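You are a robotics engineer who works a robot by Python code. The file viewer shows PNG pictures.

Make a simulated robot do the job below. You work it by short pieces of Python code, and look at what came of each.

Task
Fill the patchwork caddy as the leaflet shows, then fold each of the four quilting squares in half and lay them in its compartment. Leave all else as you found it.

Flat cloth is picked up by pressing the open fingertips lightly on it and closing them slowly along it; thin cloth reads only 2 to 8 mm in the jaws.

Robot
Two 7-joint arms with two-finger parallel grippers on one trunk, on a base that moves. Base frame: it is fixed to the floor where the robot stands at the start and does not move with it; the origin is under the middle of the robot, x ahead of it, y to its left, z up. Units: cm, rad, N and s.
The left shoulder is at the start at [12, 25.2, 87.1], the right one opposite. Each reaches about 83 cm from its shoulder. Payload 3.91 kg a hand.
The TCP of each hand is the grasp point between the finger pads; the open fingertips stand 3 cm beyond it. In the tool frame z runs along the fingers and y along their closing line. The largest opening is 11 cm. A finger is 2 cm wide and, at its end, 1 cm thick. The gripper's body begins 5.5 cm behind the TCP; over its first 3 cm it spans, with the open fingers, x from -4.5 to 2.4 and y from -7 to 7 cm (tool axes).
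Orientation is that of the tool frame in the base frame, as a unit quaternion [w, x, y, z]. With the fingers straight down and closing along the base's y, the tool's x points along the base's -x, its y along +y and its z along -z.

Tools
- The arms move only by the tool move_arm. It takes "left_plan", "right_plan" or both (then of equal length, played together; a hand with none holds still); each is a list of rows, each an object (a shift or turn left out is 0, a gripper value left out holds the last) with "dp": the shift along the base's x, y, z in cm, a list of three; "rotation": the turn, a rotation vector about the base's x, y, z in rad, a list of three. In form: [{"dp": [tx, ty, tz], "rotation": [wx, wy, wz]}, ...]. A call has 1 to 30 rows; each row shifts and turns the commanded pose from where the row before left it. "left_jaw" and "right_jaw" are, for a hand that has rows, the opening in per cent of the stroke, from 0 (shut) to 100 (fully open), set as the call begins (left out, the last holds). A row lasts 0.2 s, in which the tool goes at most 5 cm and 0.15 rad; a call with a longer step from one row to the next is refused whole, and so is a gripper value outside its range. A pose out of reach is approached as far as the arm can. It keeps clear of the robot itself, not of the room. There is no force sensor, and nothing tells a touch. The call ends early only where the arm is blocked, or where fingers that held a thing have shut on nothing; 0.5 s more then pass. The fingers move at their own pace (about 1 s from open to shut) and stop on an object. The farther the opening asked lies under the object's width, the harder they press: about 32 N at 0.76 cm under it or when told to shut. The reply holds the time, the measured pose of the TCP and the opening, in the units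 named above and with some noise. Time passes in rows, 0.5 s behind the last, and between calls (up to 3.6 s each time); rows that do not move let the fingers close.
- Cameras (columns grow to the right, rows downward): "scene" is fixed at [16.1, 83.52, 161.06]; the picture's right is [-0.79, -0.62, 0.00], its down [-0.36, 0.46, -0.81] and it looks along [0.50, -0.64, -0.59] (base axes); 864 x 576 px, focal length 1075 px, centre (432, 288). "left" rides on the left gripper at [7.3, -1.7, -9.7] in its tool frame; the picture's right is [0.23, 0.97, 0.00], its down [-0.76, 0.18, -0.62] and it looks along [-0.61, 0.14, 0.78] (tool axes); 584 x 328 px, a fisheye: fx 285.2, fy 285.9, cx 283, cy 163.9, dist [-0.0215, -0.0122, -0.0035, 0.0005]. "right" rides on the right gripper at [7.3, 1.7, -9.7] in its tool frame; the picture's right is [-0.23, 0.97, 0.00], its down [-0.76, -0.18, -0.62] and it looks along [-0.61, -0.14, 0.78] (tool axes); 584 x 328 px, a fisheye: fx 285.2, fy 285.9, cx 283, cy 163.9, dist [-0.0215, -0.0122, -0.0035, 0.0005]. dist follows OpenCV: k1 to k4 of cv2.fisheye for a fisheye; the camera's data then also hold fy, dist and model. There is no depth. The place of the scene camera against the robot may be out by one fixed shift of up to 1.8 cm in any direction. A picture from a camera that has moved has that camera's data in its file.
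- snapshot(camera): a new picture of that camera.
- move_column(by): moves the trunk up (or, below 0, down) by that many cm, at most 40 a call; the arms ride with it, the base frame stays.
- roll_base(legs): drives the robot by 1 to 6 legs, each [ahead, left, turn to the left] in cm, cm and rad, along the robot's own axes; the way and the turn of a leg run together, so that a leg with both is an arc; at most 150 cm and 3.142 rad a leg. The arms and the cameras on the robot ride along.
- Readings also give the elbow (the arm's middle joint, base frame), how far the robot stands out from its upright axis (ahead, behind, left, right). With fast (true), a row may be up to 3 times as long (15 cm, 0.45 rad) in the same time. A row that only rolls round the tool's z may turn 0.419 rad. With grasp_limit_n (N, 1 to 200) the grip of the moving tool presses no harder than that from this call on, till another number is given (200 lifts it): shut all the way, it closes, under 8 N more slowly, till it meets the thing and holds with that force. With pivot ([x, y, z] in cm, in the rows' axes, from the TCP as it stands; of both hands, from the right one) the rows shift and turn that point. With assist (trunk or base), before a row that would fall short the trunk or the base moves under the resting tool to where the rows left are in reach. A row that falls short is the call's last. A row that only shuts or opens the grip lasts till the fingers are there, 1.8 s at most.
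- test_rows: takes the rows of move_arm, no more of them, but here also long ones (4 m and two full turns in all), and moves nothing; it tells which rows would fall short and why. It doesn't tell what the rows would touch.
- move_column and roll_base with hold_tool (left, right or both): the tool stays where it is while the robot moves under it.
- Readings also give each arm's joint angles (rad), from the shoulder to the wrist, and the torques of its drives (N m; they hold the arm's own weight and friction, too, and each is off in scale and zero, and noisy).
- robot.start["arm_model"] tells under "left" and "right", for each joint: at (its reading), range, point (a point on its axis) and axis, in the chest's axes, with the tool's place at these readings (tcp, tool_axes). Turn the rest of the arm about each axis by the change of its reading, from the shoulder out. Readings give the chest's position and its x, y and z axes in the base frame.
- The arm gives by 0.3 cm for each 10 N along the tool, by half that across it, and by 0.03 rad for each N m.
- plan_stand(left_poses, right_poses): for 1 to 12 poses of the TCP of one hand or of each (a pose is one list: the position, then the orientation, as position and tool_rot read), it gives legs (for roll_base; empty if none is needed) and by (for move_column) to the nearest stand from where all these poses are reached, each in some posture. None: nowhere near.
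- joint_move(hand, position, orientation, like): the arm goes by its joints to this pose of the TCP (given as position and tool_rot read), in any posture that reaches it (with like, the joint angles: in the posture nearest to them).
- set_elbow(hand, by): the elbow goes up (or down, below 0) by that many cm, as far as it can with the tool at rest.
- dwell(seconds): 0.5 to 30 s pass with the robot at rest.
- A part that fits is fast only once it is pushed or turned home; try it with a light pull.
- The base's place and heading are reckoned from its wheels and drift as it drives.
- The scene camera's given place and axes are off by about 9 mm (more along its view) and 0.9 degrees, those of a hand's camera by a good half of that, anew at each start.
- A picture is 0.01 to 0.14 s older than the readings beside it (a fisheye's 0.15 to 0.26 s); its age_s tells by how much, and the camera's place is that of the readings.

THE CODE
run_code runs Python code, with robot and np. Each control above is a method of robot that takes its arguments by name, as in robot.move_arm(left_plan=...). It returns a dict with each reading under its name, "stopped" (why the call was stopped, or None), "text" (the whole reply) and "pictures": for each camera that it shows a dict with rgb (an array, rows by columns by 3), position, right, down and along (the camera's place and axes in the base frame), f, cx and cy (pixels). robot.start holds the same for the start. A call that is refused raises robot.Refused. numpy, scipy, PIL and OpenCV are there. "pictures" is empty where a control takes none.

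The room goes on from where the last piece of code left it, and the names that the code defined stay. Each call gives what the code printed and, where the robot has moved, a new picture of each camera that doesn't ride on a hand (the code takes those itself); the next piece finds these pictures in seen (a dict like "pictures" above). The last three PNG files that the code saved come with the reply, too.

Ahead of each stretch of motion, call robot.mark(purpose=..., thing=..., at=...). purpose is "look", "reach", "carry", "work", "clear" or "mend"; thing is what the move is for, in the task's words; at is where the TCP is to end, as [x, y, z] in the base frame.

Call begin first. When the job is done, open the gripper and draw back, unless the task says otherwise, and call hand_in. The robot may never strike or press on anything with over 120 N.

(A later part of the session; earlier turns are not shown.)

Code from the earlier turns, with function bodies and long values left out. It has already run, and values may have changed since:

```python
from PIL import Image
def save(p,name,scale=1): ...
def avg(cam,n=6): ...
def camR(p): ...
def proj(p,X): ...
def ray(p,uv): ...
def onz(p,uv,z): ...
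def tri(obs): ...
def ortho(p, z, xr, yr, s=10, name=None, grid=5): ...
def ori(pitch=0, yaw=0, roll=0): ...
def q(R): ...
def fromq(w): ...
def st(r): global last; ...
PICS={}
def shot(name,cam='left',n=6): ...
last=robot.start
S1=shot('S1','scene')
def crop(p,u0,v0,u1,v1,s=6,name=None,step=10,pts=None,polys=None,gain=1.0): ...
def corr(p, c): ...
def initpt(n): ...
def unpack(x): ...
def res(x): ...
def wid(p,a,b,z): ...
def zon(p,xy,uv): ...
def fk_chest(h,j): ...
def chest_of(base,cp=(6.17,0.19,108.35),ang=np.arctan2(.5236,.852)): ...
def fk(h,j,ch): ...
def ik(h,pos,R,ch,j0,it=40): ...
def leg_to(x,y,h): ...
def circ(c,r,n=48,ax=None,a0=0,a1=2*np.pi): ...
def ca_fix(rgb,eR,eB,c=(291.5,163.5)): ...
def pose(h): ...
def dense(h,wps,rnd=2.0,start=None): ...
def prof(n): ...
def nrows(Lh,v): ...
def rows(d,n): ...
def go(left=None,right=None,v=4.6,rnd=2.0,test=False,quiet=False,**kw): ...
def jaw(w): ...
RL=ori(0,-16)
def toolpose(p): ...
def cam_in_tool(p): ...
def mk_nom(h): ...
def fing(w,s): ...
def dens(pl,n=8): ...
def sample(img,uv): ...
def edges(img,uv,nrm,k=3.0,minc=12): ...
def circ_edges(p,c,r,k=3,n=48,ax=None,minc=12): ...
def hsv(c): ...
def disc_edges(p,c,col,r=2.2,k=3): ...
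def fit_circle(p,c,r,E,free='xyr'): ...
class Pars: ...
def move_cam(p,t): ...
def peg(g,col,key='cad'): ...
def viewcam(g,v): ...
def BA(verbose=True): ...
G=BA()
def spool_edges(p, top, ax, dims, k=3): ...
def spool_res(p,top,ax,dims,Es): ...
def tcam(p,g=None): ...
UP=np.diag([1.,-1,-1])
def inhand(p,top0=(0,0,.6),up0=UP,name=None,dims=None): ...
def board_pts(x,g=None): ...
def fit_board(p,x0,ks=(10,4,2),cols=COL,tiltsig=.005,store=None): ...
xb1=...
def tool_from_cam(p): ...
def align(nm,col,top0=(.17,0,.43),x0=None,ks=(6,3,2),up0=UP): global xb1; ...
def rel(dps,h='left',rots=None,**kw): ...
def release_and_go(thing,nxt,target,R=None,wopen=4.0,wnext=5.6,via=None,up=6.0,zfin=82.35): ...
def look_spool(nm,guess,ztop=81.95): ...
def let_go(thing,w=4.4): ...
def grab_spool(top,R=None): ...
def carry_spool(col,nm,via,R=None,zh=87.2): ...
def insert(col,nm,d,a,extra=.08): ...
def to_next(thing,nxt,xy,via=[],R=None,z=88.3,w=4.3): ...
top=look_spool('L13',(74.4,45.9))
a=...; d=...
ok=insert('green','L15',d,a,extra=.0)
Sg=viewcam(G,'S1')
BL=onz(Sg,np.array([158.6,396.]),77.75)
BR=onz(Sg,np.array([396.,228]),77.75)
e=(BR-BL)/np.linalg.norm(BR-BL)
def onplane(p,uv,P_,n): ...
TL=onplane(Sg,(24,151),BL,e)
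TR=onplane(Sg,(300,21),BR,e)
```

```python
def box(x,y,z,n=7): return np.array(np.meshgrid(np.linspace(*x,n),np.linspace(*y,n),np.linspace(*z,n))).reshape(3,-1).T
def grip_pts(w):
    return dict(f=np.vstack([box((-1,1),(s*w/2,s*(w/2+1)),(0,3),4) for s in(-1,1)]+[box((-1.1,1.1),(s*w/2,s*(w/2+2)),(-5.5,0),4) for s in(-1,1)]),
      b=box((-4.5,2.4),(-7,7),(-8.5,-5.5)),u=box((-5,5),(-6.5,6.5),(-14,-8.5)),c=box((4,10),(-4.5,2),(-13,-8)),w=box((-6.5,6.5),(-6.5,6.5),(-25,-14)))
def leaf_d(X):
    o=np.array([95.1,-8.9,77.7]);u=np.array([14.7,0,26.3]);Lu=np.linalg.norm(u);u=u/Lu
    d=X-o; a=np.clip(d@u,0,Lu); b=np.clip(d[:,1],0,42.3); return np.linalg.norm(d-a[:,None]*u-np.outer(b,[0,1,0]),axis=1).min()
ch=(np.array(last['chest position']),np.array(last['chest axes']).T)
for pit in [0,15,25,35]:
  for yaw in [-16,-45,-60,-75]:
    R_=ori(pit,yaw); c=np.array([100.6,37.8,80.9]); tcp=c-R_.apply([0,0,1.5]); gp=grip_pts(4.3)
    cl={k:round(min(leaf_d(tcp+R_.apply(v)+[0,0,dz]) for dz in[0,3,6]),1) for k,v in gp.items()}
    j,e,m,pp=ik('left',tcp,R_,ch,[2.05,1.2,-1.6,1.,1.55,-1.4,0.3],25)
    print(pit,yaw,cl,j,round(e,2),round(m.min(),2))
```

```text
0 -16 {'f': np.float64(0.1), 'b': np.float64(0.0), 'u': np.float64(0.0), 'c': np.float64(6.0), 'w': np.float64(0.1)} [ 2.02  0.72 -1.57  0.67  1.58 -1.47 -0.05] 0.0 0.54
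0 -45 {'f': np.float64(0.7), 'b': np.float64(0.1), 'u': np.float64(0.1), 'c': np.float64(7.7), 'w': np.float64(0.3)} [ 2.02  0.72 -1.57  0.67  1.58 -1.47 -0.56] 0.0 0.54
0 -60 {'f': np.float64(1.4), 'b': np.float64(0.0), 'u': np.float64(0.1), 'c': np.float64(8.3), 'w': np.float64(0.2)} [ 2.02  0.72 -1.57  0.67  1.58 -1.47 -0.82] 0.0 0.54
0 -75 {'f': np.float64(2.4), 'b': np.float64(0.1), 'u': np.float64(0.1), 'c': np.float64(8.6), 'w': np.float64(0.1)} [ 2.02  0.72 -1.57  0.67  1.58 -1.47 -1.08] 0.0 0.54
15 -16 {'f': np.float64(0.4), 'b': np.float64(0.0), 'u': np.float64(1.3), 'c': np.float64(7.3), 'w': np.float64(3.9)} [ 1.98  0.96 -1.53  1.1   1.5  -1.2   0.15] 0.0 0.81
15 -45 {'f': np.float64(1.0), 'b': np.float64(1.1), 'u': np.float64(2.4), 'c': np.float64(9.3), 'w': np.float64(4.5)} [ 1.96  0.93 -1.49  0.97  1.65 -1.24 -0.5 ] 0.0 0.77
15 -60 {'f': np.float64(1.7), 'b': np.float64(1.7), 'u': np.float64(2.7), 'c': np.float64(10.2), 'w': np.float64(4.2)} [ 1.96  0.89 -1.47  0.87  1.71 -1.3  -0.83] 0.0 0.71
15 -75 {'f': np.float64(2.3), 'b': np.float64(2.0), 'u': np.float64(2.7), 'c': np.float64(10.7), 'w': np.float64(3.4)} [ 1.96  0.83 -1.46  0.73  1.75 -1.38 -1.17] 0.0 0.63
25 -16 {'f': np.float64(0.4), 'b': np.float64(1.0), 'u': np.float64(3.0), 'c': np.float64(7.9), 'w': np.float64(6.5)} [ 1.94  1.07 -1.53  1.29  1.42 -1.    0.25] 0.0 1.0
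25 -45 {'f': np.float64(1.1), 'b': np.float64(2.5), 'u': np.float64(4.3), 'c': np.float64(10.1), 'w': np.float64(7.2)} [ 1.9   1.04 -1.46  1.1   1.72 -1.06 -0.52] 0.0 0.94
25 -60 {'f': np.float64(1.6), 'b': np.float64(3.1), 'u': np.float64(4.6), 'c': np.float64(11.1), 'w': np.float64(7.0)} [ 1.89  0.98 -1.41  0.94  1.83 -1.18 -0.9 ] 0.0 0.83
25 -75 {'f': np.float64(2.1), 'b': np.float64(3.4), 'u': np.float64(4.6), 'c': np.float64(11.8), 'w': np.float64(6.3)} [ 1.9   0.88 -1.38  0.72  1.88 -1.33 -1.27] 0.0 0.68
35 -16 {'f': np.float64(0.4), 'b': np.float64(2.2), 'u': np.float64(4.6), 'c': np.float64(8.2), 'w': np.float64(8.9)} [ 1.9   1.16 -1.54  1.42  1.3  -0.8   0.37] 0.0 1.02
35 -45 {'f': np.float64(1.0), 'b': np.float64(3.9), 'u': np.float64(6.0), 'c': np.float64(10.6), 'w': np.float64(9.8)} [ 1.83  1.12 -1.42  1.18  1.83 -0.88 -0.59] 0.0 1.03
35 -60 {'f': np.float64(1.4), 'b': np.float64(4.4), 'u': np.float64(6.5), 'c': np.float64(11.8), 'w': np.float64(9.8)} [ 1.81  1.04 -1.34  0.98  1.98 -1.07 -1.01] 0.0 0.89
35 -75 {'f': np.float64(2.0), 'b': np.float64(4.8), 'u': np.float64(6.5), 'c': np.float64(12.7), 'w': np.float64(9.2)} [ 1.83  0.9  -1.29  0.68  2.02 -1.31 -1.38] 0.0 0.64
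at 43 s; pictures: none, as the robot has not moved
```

```python
RY=ori(20,-65)
ytop=np.array([100.4,37.7,81.95])
ytcp=ytop-[0,0,1.05]-RY.apply([0,0,1.5]); hov=ytcp+[0,0,4.5]-RY.apply([0,0,2]); print(ytcp,hov)
p0,R0_=pose('left')
w=[(p0+[0,0,7],R0_),((90,31,92),ori(14,-50)),(hov+[-2.5,.5,2],RY),(hov,RY)]
u,Pp,sl=dense('left',w,1.6); gp=np.vstack(list(grip_pts(4.3).values()))
print('min leaflet clearance',min(leaf_d(Pp[i]+sl(u[i]).apply(gp)) for i in range(0,600,10)))
if 'every row' in go(left=w,rnd=1.6,test=True):
    let_go('green spool',4.3)
    robot.mark(purpose='reach',thing='yellow spool',at=ytcp.round(1).tolist())
    go(left=w,rnd=1.6)
    top=look_spool('L16',ytop[:2])
```

```text
[100.18  38.16  82.31] [99.89 38.78 88.69]
min leaflet clearance 3.280130303712223
15 rows: every row is in reach
t 43.1 stopped None
left [81.82, -1.63, 83.99] [0.002, 0.139, 0.99, 0.0] w 4.32 j [2.046, 0.293, -1.583, 1.368, 1.503, -1.522, 1.073] elb [72.2, 27.7, 104.69]
right [58.0, -27.07, 111.01] [0.001, 0.139, 0.99, -0.001] w 11.0 j [2.642, 0.908, -1.478, 1.957, -1.068, 1.899, -1.991] elb [37.5, -47.19, 118.8]
base [24.93, 7.97, -0.277] chest [30.48, 6.3, 108.28] [0.8192, -0.232, -0.5245] out [63.0, 31.0, 39.0, 57.0] [-33.7, 17.8]
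t 46.6 stopped None
left [99.88, 38.78, 88.79] [0.146, 0.53, 0.83, -0.095] w 4.32 j [2.018, 0.956, -1.384, 0.92, 1.738, -1.403, -0.923] elb [66.61, 48.8, 105.59]
right [57.99, -27.03, 111.01] [0.001, 0.139, 0.99, -0.001] w 11.0 j [2.625, 0.908, -1.459, 1.957, -1.073, 1.906, -1.984] elb [37.7, -47.3, 118.59]
base [24.93, 7.97, -0.277] chest [30.47, 6.31, 108.33] [0.8195, -0.232, -0.524] out [68.0, 31.0, 62.0, 57.0] [-33.7, 17.8]
spool top [100.57  37.74  81.88] res 0.158 [72, 25, 24]
at 47 s; pictures: scene, a.png
```

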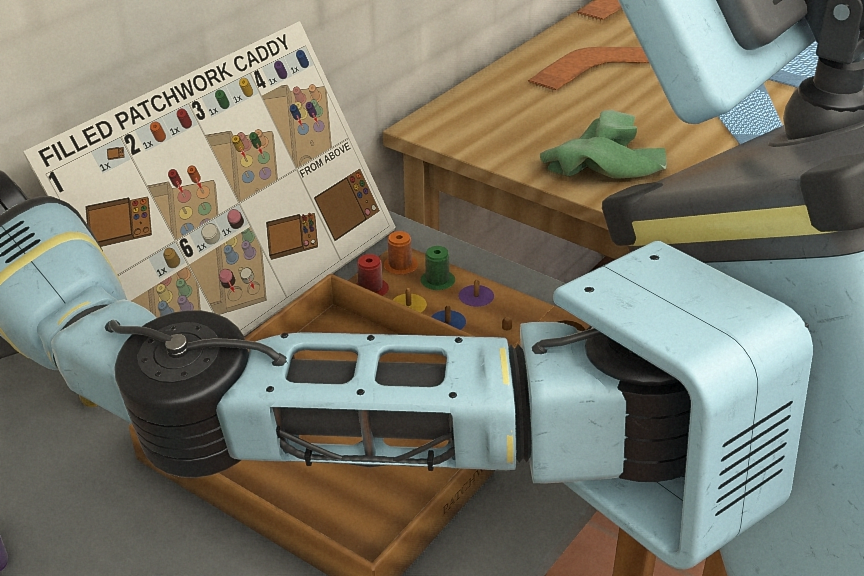

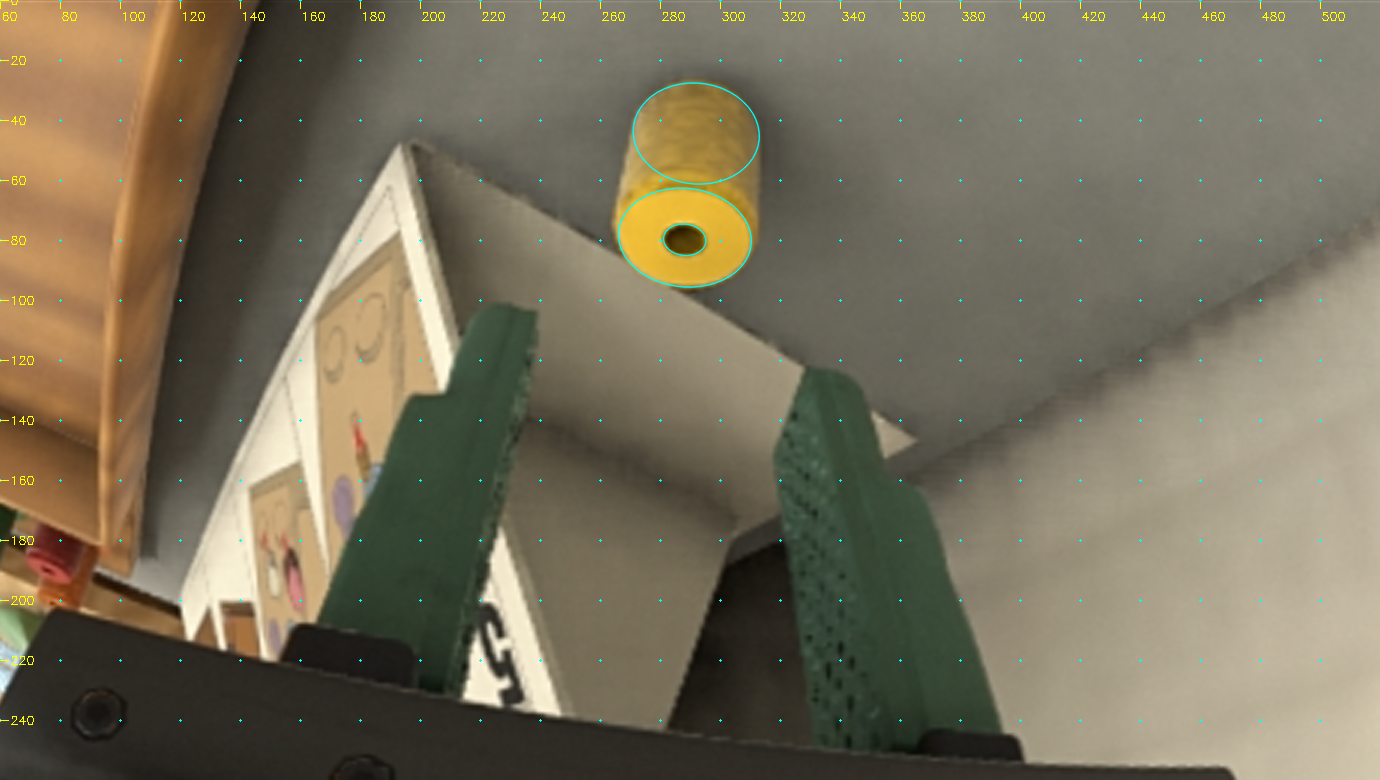

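```python
ytcp=top-[0,0,1.05]-RY.apply([0,0,1.5])
go(left=[(ytcp+[0,0,3.5]-RY.apply([0,0,.5]),RY),(ytcp,RY)],v=3,rnd=.6)
r=robot.move_arm(left_plan=[{}],left_jaw=0,grasp_limit_n=15); st(r)
UPY=ori(20,0).inv().as_matrix()
t,R_=pose('left')
a=inhand(shot('L17g'),R_.inv().apply(top-t),UPY)
crop(PICS['L17g'],200,40,360,220,5,'a.png',polys=a[2])
RY2=ori(20,-10)
pts,Rb=board_pts(xb1); tp=pts['yellow']+[0,0,2.4+1.0+.35]-RY2.apply(a[1]); print(tp)
w=[(t+[-.3,.3,8],RY),((90,35,91.5),ori(20,-52)),(tp+[.5,2,4],RY2),(tp,RY2)]
u,Pp,sl=dense('left',w,1.6); print('min leaflet clearance',min(leaf_d(Pp[i]+sl(u[i]).apply(gp)) for i in range(0,600,10)))
go(left=w,rnd=1.6,test=True)
```

```text
t 47.9 stopped None
left [100.35, 38.3, 82.17] [0.146, 0.53, 0.83, -0.095] w 4.32 j [1.915, 0.911, -1.417, 0.848, 1.775, -1.279, -0.984] elb [67.08, 47.6, 103.1]
right [57.99, -27.04, 111.0] [0.001, 0.139, 0.99, -0.001] w 11.0 j [2.625, 0.908, -1.459, 1.958, -1.073, 1.906, -1.984] elb [37.7, -47.3, 118.59]
base [24.93, 7.97, -0.277] chest [30.45, 6.31, 108.33] [0.8196, -0.2321, -0.5238] out [69.0, 31.0, 61.0, 57.0] [-33.7, 17.8]
t 49.1 stopped None
left [100.37, 38.26, 82.18] [0.147, 0.53, 0.83, -0.091] w 2.92 j [1.915, 0.915, -1.417, 0.859, 1.768, -1.272, -0.979] elb [67.11, 47.7, 103.1]
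right [58.01, -27.04, 111.0] [0.001, 0.139, 0.99, -0.001] w 11.0 j [2.625, 0.908, -1.459, 1.958, -1.073, 1.906, -1.984] elb [37.7, -47.3, 118.59]
base [24.93, 7.97, -0.277] chest [30.47, 6.32, 108.33] [0.8196, -0.2321, -0.5239] out [69.0, 31.0, 61.0, 57.0] [-33.7, 17.8]
in hand: top [-0.32 -0.01  0.46] bottom [ 1.04 -0.06  4.  ] tilt deg [0.77 1.02] res 0.16224329725920958 [72, 25, 20]
[81.12  4.72 87.04]
min leaflet clearance 1.885123005981054
14 rows: every row is in reach
at 49 s; pictures: scene, a.png
```

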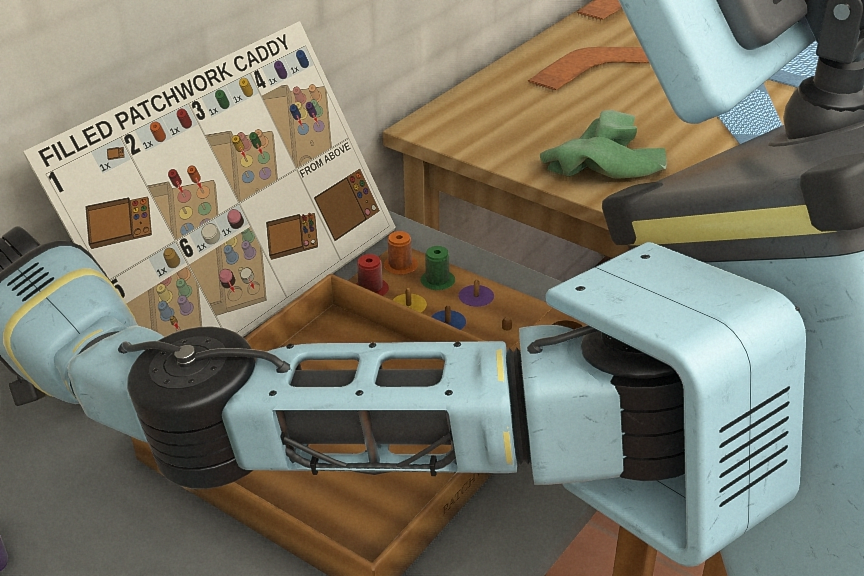

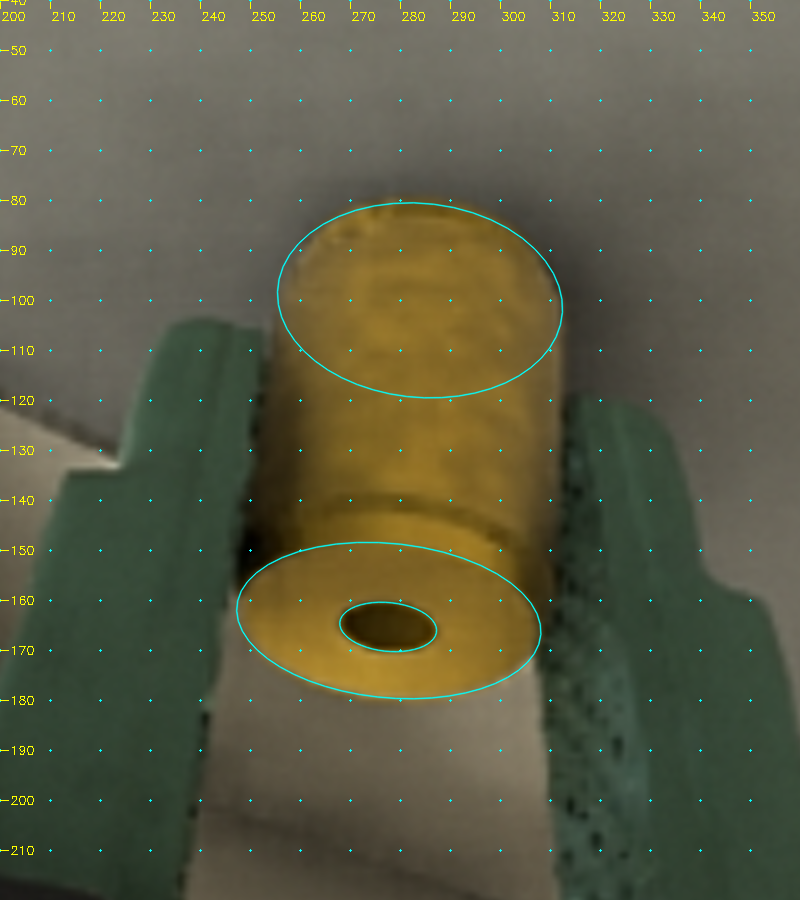

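```python
robot.mark(purpose='carry',thing='yellow spool',at=[tp[0],tp[1],84.0])
go(left=w,rnd=1.6)
d,ax,a=align('L17','yellow',a[0],ks=(8,4,2),up0=UPY)
t,R_=tool_from_cam(PICS['L17']); tp_=t+R_.apply(a[0]); pts,Rb=board_pts(xb1); print('top-based error',pts['yellow']+Rb[:,2]*(tp_[2]-pts['yellow'][2])-tp_)
```

```text
t 52.3 stopped None
left [81.09, 4.71, 87.05] [0.173, 0.086, 0.981, -0.016] w 2.92 j [2.042, 0.56, -1.55, 1.855, 1.157, -1.506, 1.407] elb [71.7, 36.58, 105.2]
right [58.0, -27.04, 111.0] [0.001, 0.139, 0.99, -0.001] w 11.0 j [2.621, 0.908, -1.461, 1.96, -1.075, 1.904, -1.986] elb [37.69, -47.3, 118.7]
base [24.93, 7.97, -0.277] chest [30.46, 6.31, 108.46] [0.8203, -0.2322, -0.5227] out [58.0, 31.0, 47.0, 57.0] [-33.7, 17.8]
in hand: top [-0.33 -0.01  0.47] bottom [ 1.04 -0.04  4.01] tilt deg [0.51 1.21] res 0.13730682788218165 [72, 25, 23]
board [81.57  1.25 79.22] [ 2.37 -0.21  0.36] res 0.184 {'orange': 11, 'green': 34, 'yellow': 41, 'purple': 11, 'blue': 8}
bottom [81.46  4.58 82.54] axis [0.02 0.01 1.  ] peg tip [81.46  4.35 81.61] err [-0.   -0.23 -0.93]
top-based error [-0.07 -0.24 -0.  ]
at 52 s; pictures: scene, a.png
```

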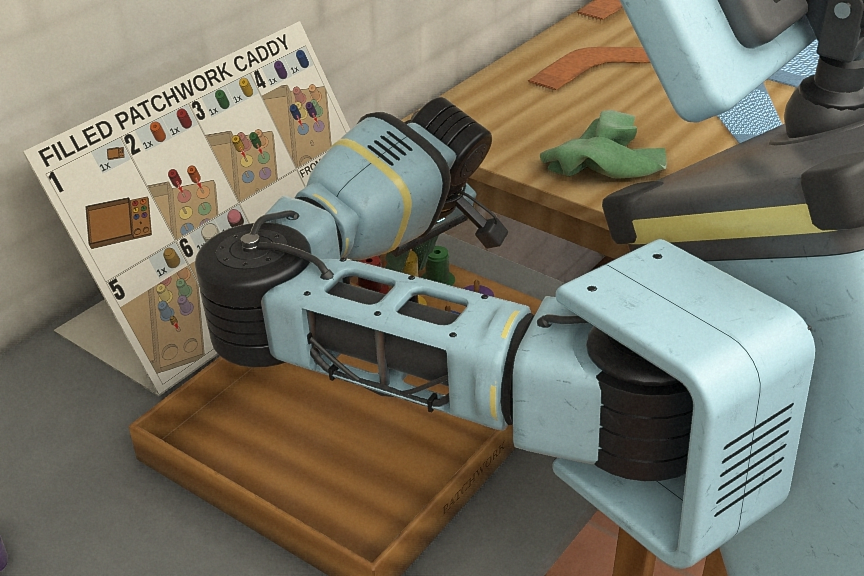

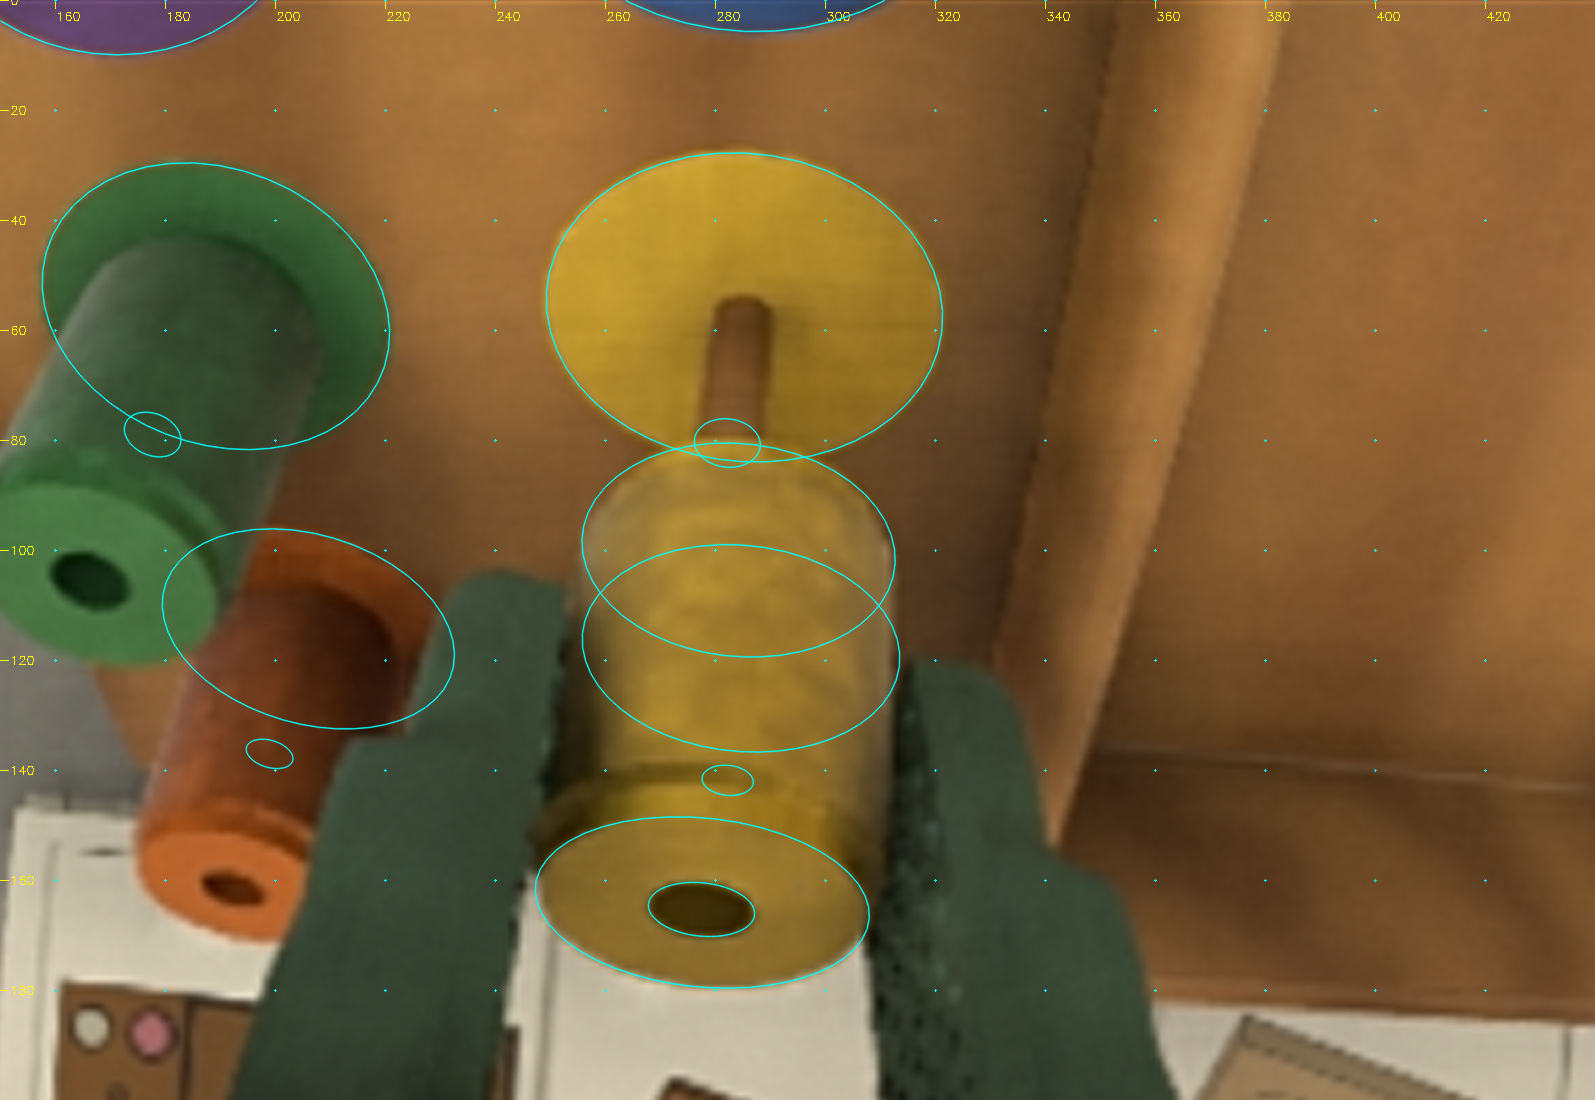

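```python
def insert(col,nm,d,a,extra=.0,up0=UP):
    tot=d[2]-2.4+.14-extra
    first=d[2]+.4
    rest=tot-first
    rel([[d[0],d[1],first],[0,0,-.3],[0,0,-.5],[0,0,(rest+1.1)*.5],[0,0,(rest+1.1)*.5],[0,0,-.3]])
    print(last['left_joint torques'])
    d2,ax,a2=align(nm,col,a[0],up0=up0); print('gap to board',2.4-d2[2]-.14,'slip',a2[0]-a[0])
    return abs(2.4-d2[2]-.14)<.25 and np.hypot(d2[0],d2[1])<.2
d[0]=-.04
ok=insert('yellow','L18',d,a,up0=UPY); print(ok)
```

```text
t 53.9 stopped None
left [81.09, 4.58, 84.29] [0.176, 0.082, 0.981, -0.016] w 2.74 j [2.012, 0.552, -1.593, 1.841, 1.108, -1.461, 1.429] elb [71.61, 36.3, 104.0]
right [57.91, -26.95, 111.05] [0.002, 0.139, 0.99, -0.001] w 11.0 j [2.623, 0.908, -1.461, 1.958, -1.073, 1.904, -1.984] elb [37.69, -47.28, 118.59]
base [24.92, 7.98, -0.277] chest [30.39, 6.38, 108.39] [0.8204, -0.2323, -0.5225] out [58.0, 31.0, 46.0, 57.0] [-33.7, 17.8]
[12.73, -0.69, 6.66, -0.61, 0.06, 1.11, 0.03]
in hand: top [-0.22 -0.02  0.05] bottom [ 1.18 -0.02  3.58] tilt deg [0.  1.6] res 0.5917226727296313 [43, 15, 16]
board [81.65  1.46 79.48] [ 2.13 -0.72  0.12] res 0.157 {'orange': 6, 'green': 35, 'yellow': 34, 'purple': 21, 'blue': 21}
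bottom [81.24  4.53 80.15] axis [ 0.02 -0.    1.  ] peg tip [81.54  4.57 81.84] err [0.3  0.04 1.69]
gap to board 0.5700121872444958 slip [ 0.12 -0.01 -0.42]
False
at 54 s; pictures: scene, a.png
```

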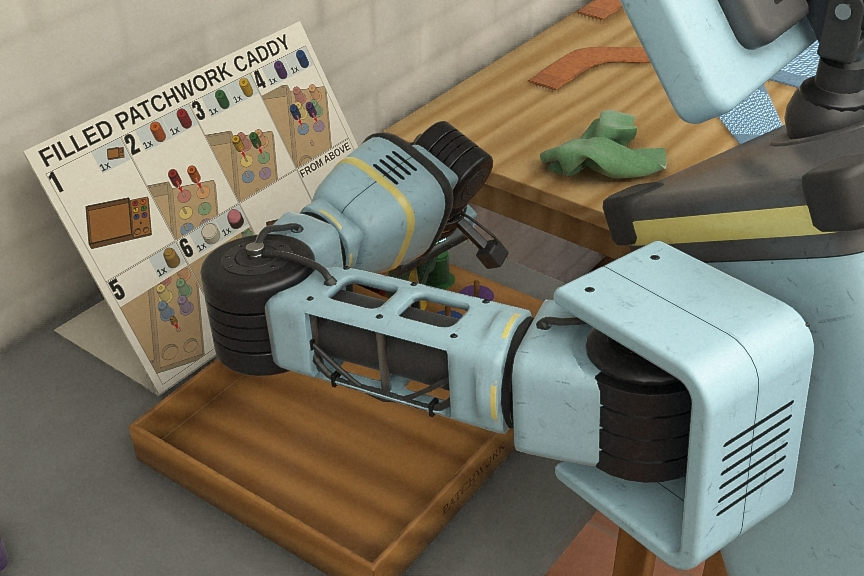

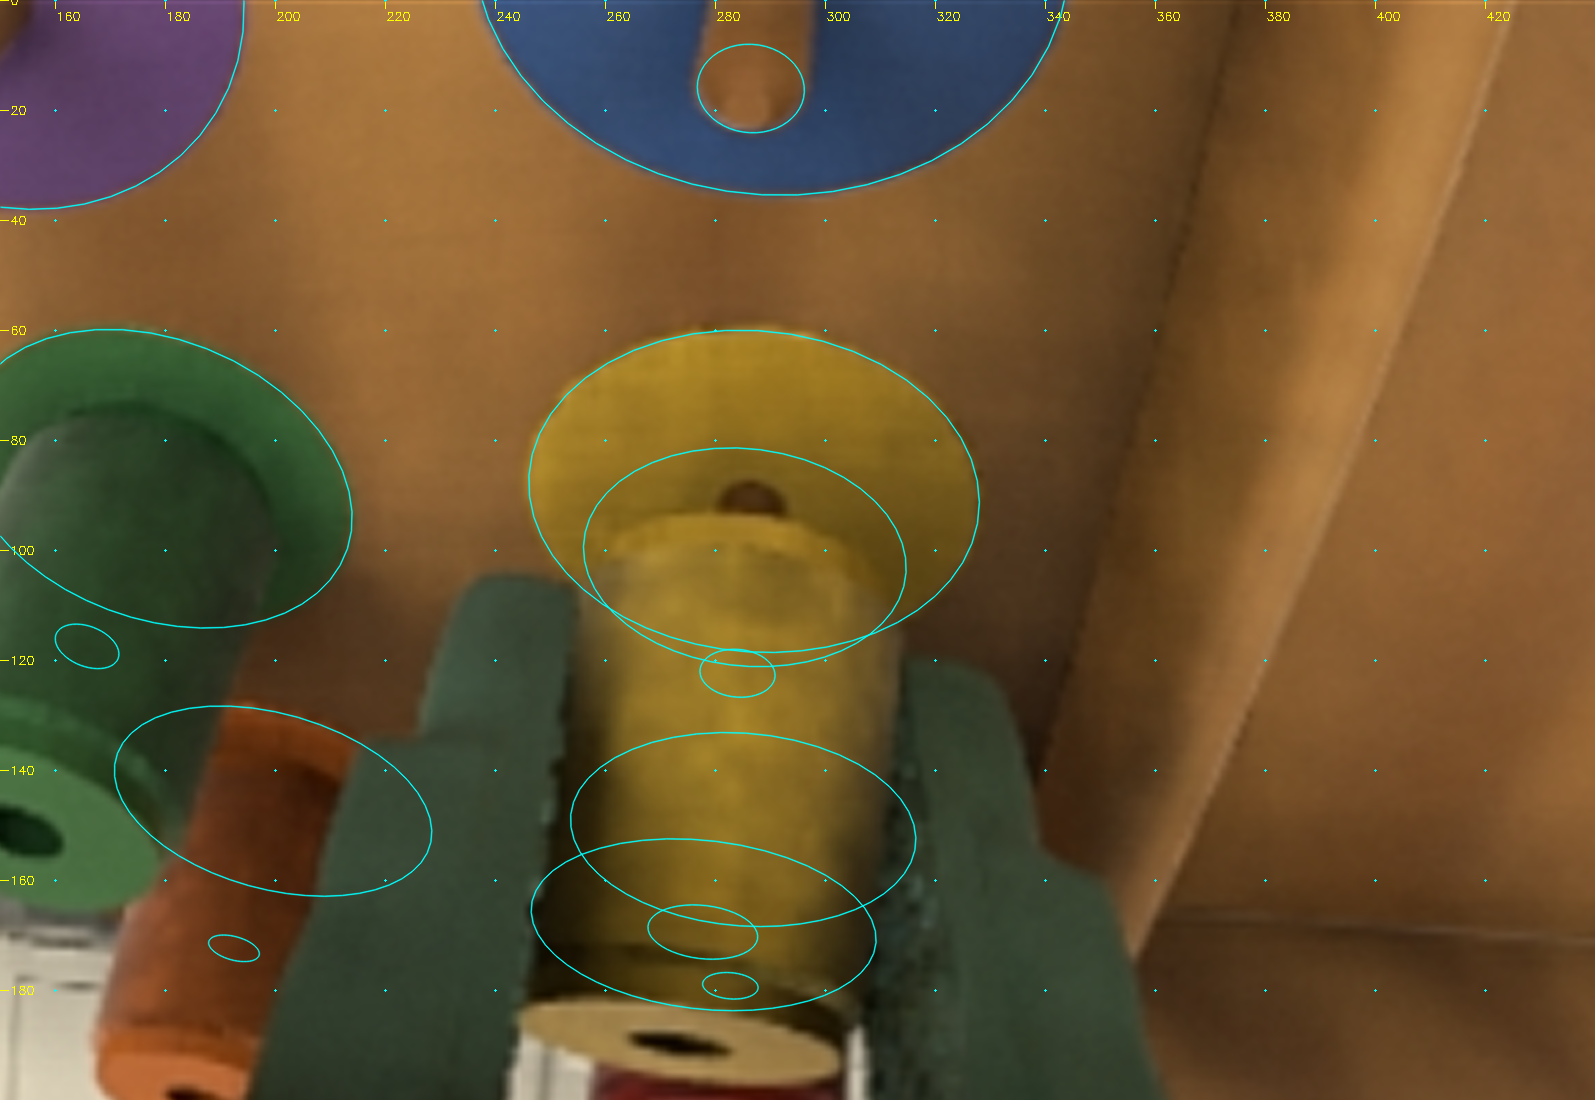

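```python
p=PICS['L18']; c=tcam(p)
best=None
for ang in [25,30,35,40]:
    U=ori(ang,0).inv().as_matrix()
    top0=c['position']+ray(c,np.array([273.6,189.8]))*13.0
    a2=inhand(p,top0,U,dims=np.array([.423,1.331,1.36,4.25]))
t,R_=tool_from_cam(p); T_=t+R_.apply(a2[0]);B_=t+R_.apply(a2[1]); pts,Rb=board_pts(xb1)
print('top',T_,'bottom',B_,'axis',(T_-B_)/4.25,'peg base',pts['yellow'])
S=shot('S18','scene')
im1=crop(p,220,50,340,220,6,polys=a2[2],gain=1.4)
im2=crop(S,110,400,170,485,12); im3=crop(S1,110,400,170,485,12)
Image.fromarray(np.hstack([im1,im2[:,:500],im3[:,:500]])).save('a.png')
```

```text
in hand: top [-1.49  0.07  0.11] bottom [0.87 0.05 3.65] tilt deg [0.29 8.72] res 0.1819083280454291 [70, 26, 24]
in hand: top [-1.49  0.07  0.11] bottom [0.87 0.05 3.65] tilt deg [0.29 3.71] res 0.18315669211560892 [70, 26, 24]
in hand: top [-1.49  0.07  0.11] bottom [0.87 0.05 3.65] tilt deg [ 0.33 -1.26] res 0.17865014941451732 [70, 26, 24]
in hand: top [-1.49  0.07  0.11] bottom [0.87 0.05 3.65] tilt deg [ 0.34 -6.27] res 0.17987538599331598 [70, 26, 24]
top [82.55  4.41 84.68] bottom [81.57  4.55 80.55] axis [ 0.23 -0.03  0.97] peg base [81.53  4.54 79.44]
at 54 s; pictures: a.png
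```

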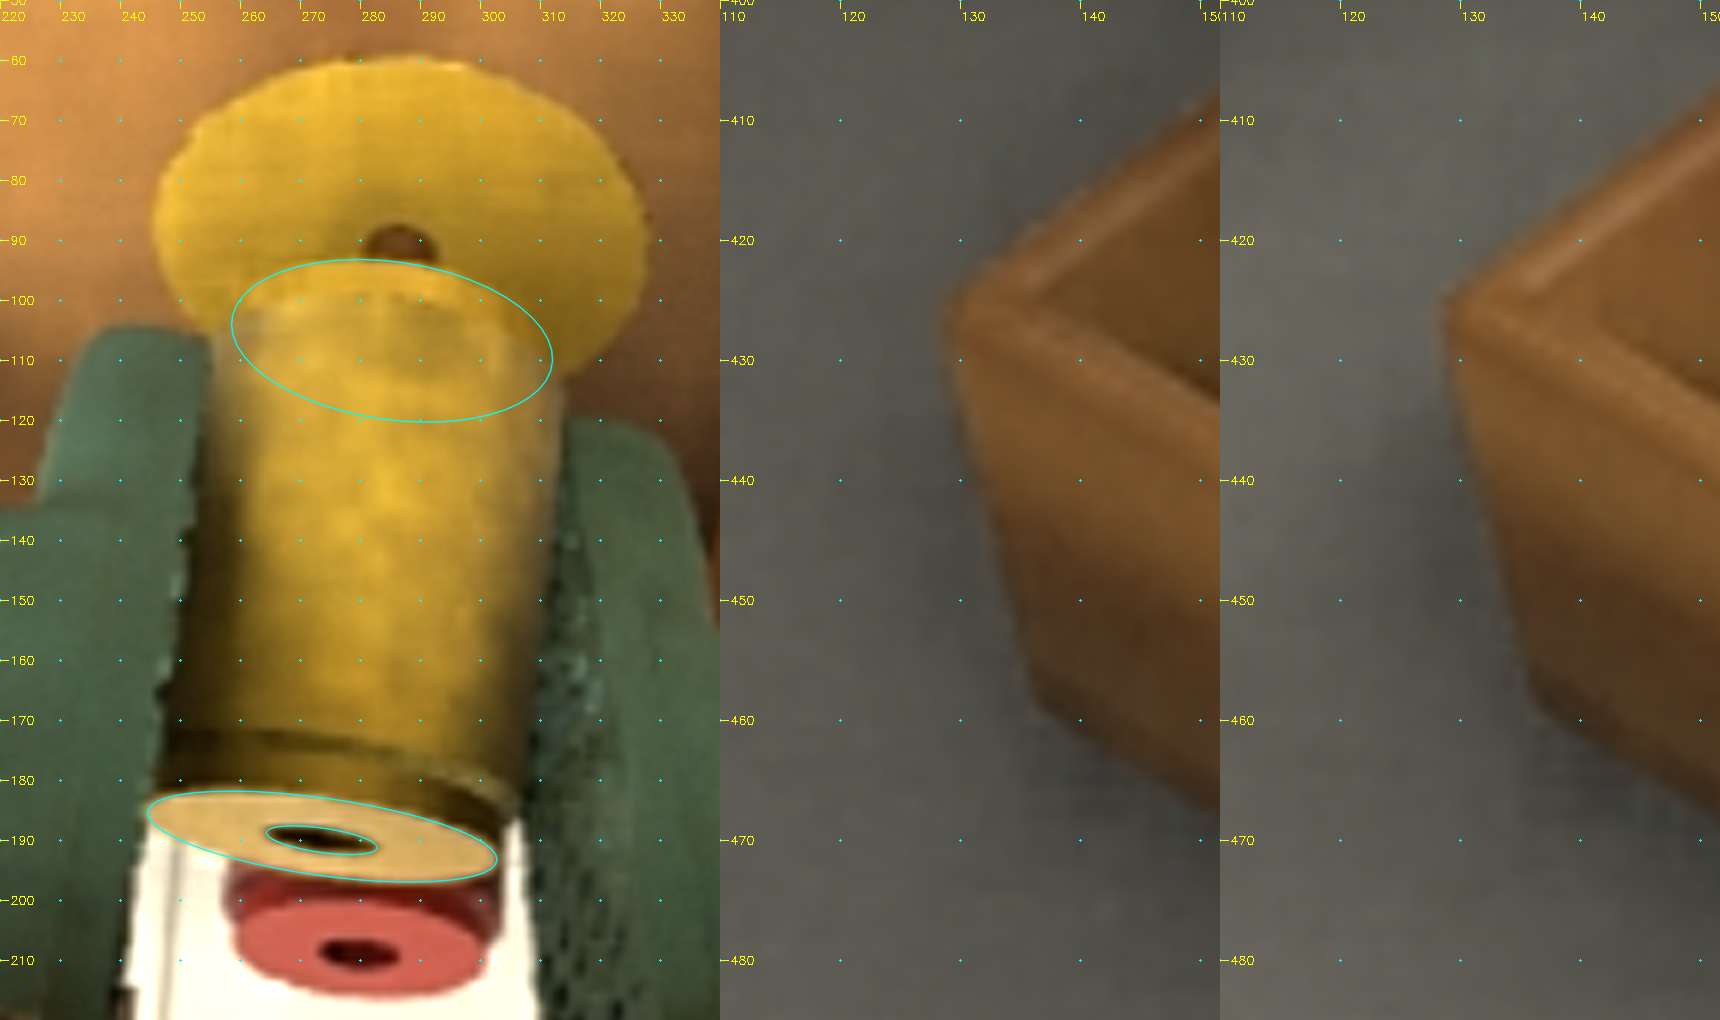

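```python
axs=(T_-B_)/4.25; rv=np.cross(axs,[0,0,1]); ay=RY2.apply([0,1,0]); ang=np.arcsin(rv@ay); print(ang)
t,_=pose('left'); piv=(B_+axs*.7-t); print(piv)
robot.mark(purpose='mend',thing='yellow spool',at=[80.3,4.7,83.0])
r=robot.move_arm(left_plan=[{'dp':[0,.05,.5],'rotation':(ay*ang*.2).tolist()},{'rotation':(ay*ang*.4).tolist()},{'rotation':(ay*ang*.4).tolist()}],pivot=piv.tolist()); st(r); print(r['left_joint torques'])
SP2=np.array([.423,1.331,1.36,4.25]); U33=ori(33.5,0).inv().as_matrix()
p=shot('L19'); a2=inhand(p,a2[0],U33,dims=SP2)
x0=xb1.copy();x0[4:]=0; xb2,pts,Rb,polys=fit_board(p,x0,ks=(8,4,2))
t,R_=tool_from_cam(p); T_=t+R_.apply(a2[0]);B_=t+R_.apply(a2[1])
print('top',T_,'bottom',B_,'axis',(T_-B_)/4.25,'peg base',pts['yellow'])
crop(p,150,0,440,220,5,'a.png',polys=polys+a2[2],gain=1.3,step=20)
```

```text
-0.23318193630307765
[ 0.64 -0.06 -3.06]
t 55.0 stopped None
left [80.35, 4.62, 84.09] [0.286, 0.083, 0.954, -0.029] w 2.74 j [1.99, 0.579, -1.649, 2.0, 0.82, -1.468, 1.593] elb [71.31, 37.31, 103.2]
right [57.98, -27.04, 111.03] [0.001, 0.139, 0.99, -0.001] w 11.0 j [2.623, 0.908, -1.459, 1.958, -1.073, 1.904, -1.984] elb [37.69, -47.28, 118.59]
base [24.93, 7.97, -0.277] chest [30.46, 6.31, 108.39] [0.8199, -0.2322, -0.5233] out [57.0, 31.0, 47.0, 57.0] [-33.7, 17.8]
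[16.83, 1.12, 9.18, -0.03, -0.75, 0.11, 0.0]
in hand: top [-1.5   0.08  0.12] bottom [0.86 0.06 3.66] tilt deg [0.22 0.29] res 0.16889771014716326 [70, 25, 23]
board [81.61  1.42 79.49] [ 1.85 -0.74 -0.24] res 0.19 {'orange': 9, 'green': 35, 'yellow': 36, 'purple': 24, 'blue': 22}
top [81.68  4.48 84.79] bottom [81.64  4.44 80.54] axis [0.01 0.01 1.  ] peg base [81.51  4.51 79.45]
at 55 s; pictures: scene, a.png
```

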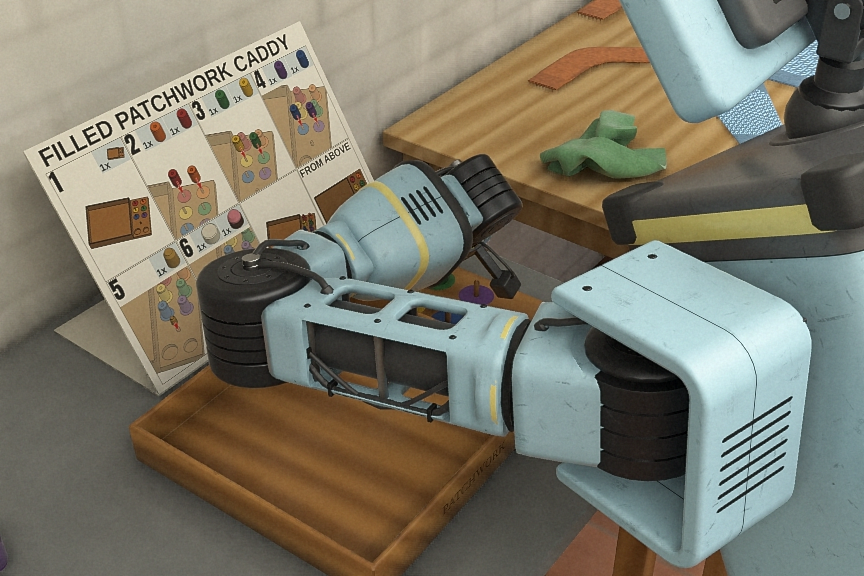

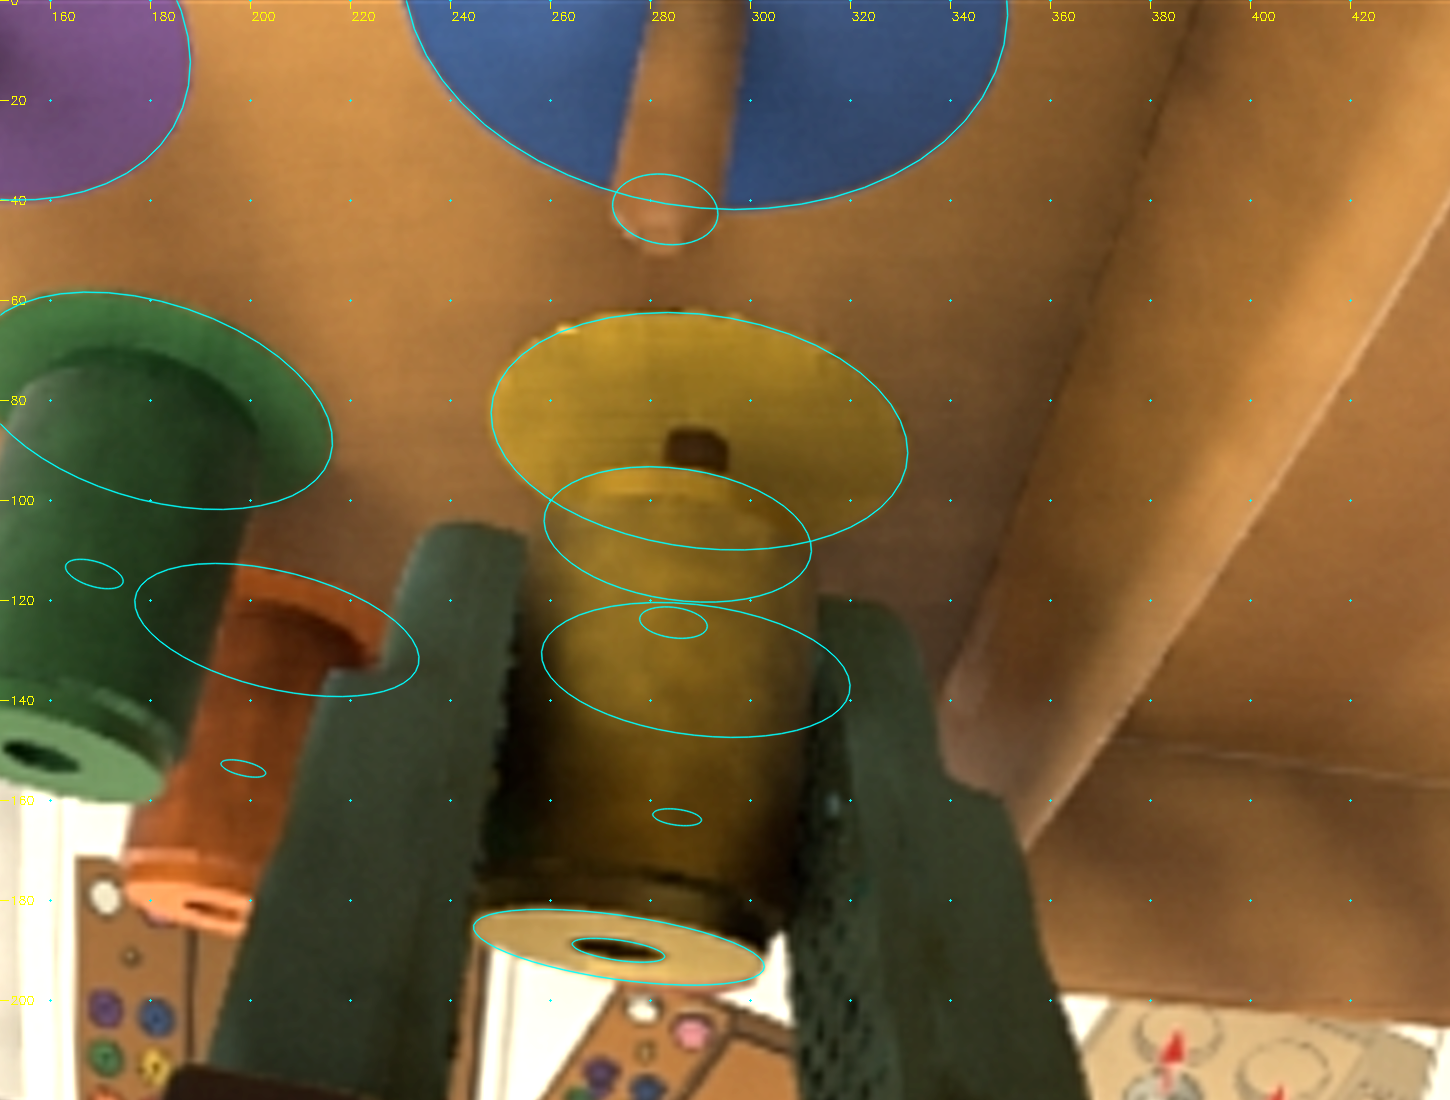

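```python
rel([[-.08,.07,-.35],[0,0,-.4]]); print(last['left_joint torques'])
p=shot('L20'); a2=inhand(p,a2[0],U33,dims=SP2)
t,R_=tool_from_cam(p); B_=t+R_.apply(a2[1]); print('bottom',B_)
if B_[2]<80.0:
    p0,_=pose('left'); robot.mark(purpose='clear',thing='yellow spool',at=(p0+[0,0,6]).round(1).tolist())
    r=robot.move_arm(left_plan=[{'dp':[0,0,.1]}],left_jaw=jaw(3.9)); st(r)
    p=shot('L21'); a3=inhand(p,np.array(a2[0])+[.25,0,.35],U33,dims=SP2)
    t,R_=tool_from_cam(p); B_=t+R_.apply(a3[1]); print('bottom',B_)
    crop(p,150,0,440,220,5,'a.png',polys=a3[2],gain=1.3,step=20)
```

```text
t 55.7 stopped None
left [80.3, 4.68, 83.39] [0.286, 0.083, 0.954, -0.029] w 2.74 j [1.976, 0.579, -1.656, 1.997, 0.805, -1.461, 1.597] elb [71.3, 37.31, 102.8]
right [57.99, -27.02, 111.02] [0.001, 0.139, 0.99, -0.001] w 11.0 j [2.623, 0.908, -1.459, 1.958, -1.073, 1.904, -1.984] elb [37.69, -47.28, 118.59]
base [24.93, 7.97, -0.277] chest [30.47, 6.32, 108.39] [0.8199, -0.2322, -0.5234] out [57.0, 31.0, 47.0, 57.0] [-33.7, 17.8]
[15.92, 1.73, 9.18, -0.13, -0.71, -0.16, 0.07]
in hand: top [-1.5   0.08  0.12] bottom [0.87 0.06 3.65] tilt deg [0.3  0.39] res 0.1599329687069949 [72, 21, 20]
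bottom [81.6   4.45 79.83]
t 56.5 stopped None
left [80.31, 4.7, 83.51] [0.283, 0.084, 0.955, -0.026] w 3.94 j [1.979, 0.576, -1.653, 1.993, 0.817, -1.468, 1.59] elb [71.29, 37.19, 102.89]
right [57.99, -27.03, 111.01] [0.001, 0.139, 0.99, -0.001] w 11.0 j [2.623, 0.908, -1.461, 1.958, -1.073, 1.904, -1.984] elb [37.69, -47.28, 118.59]
base [24.93, 7.98, -0.277] chest [30.46, 6.32, 108.39] [0.8199, -0.2321, -0.5233] out [57.0, 31.0, 47.0, 57.0] [-33.7, 17.8]
in hand: top [-1.3   0.14  0.6 ] bottom [1.33 0.03 3.93] tilt deg [1.89 4.72] res 0.4593102479077503 [50, 25, 23]
bottom [81.36  4.51 79.44]
at 57 s; pictures: scene, a.png
```

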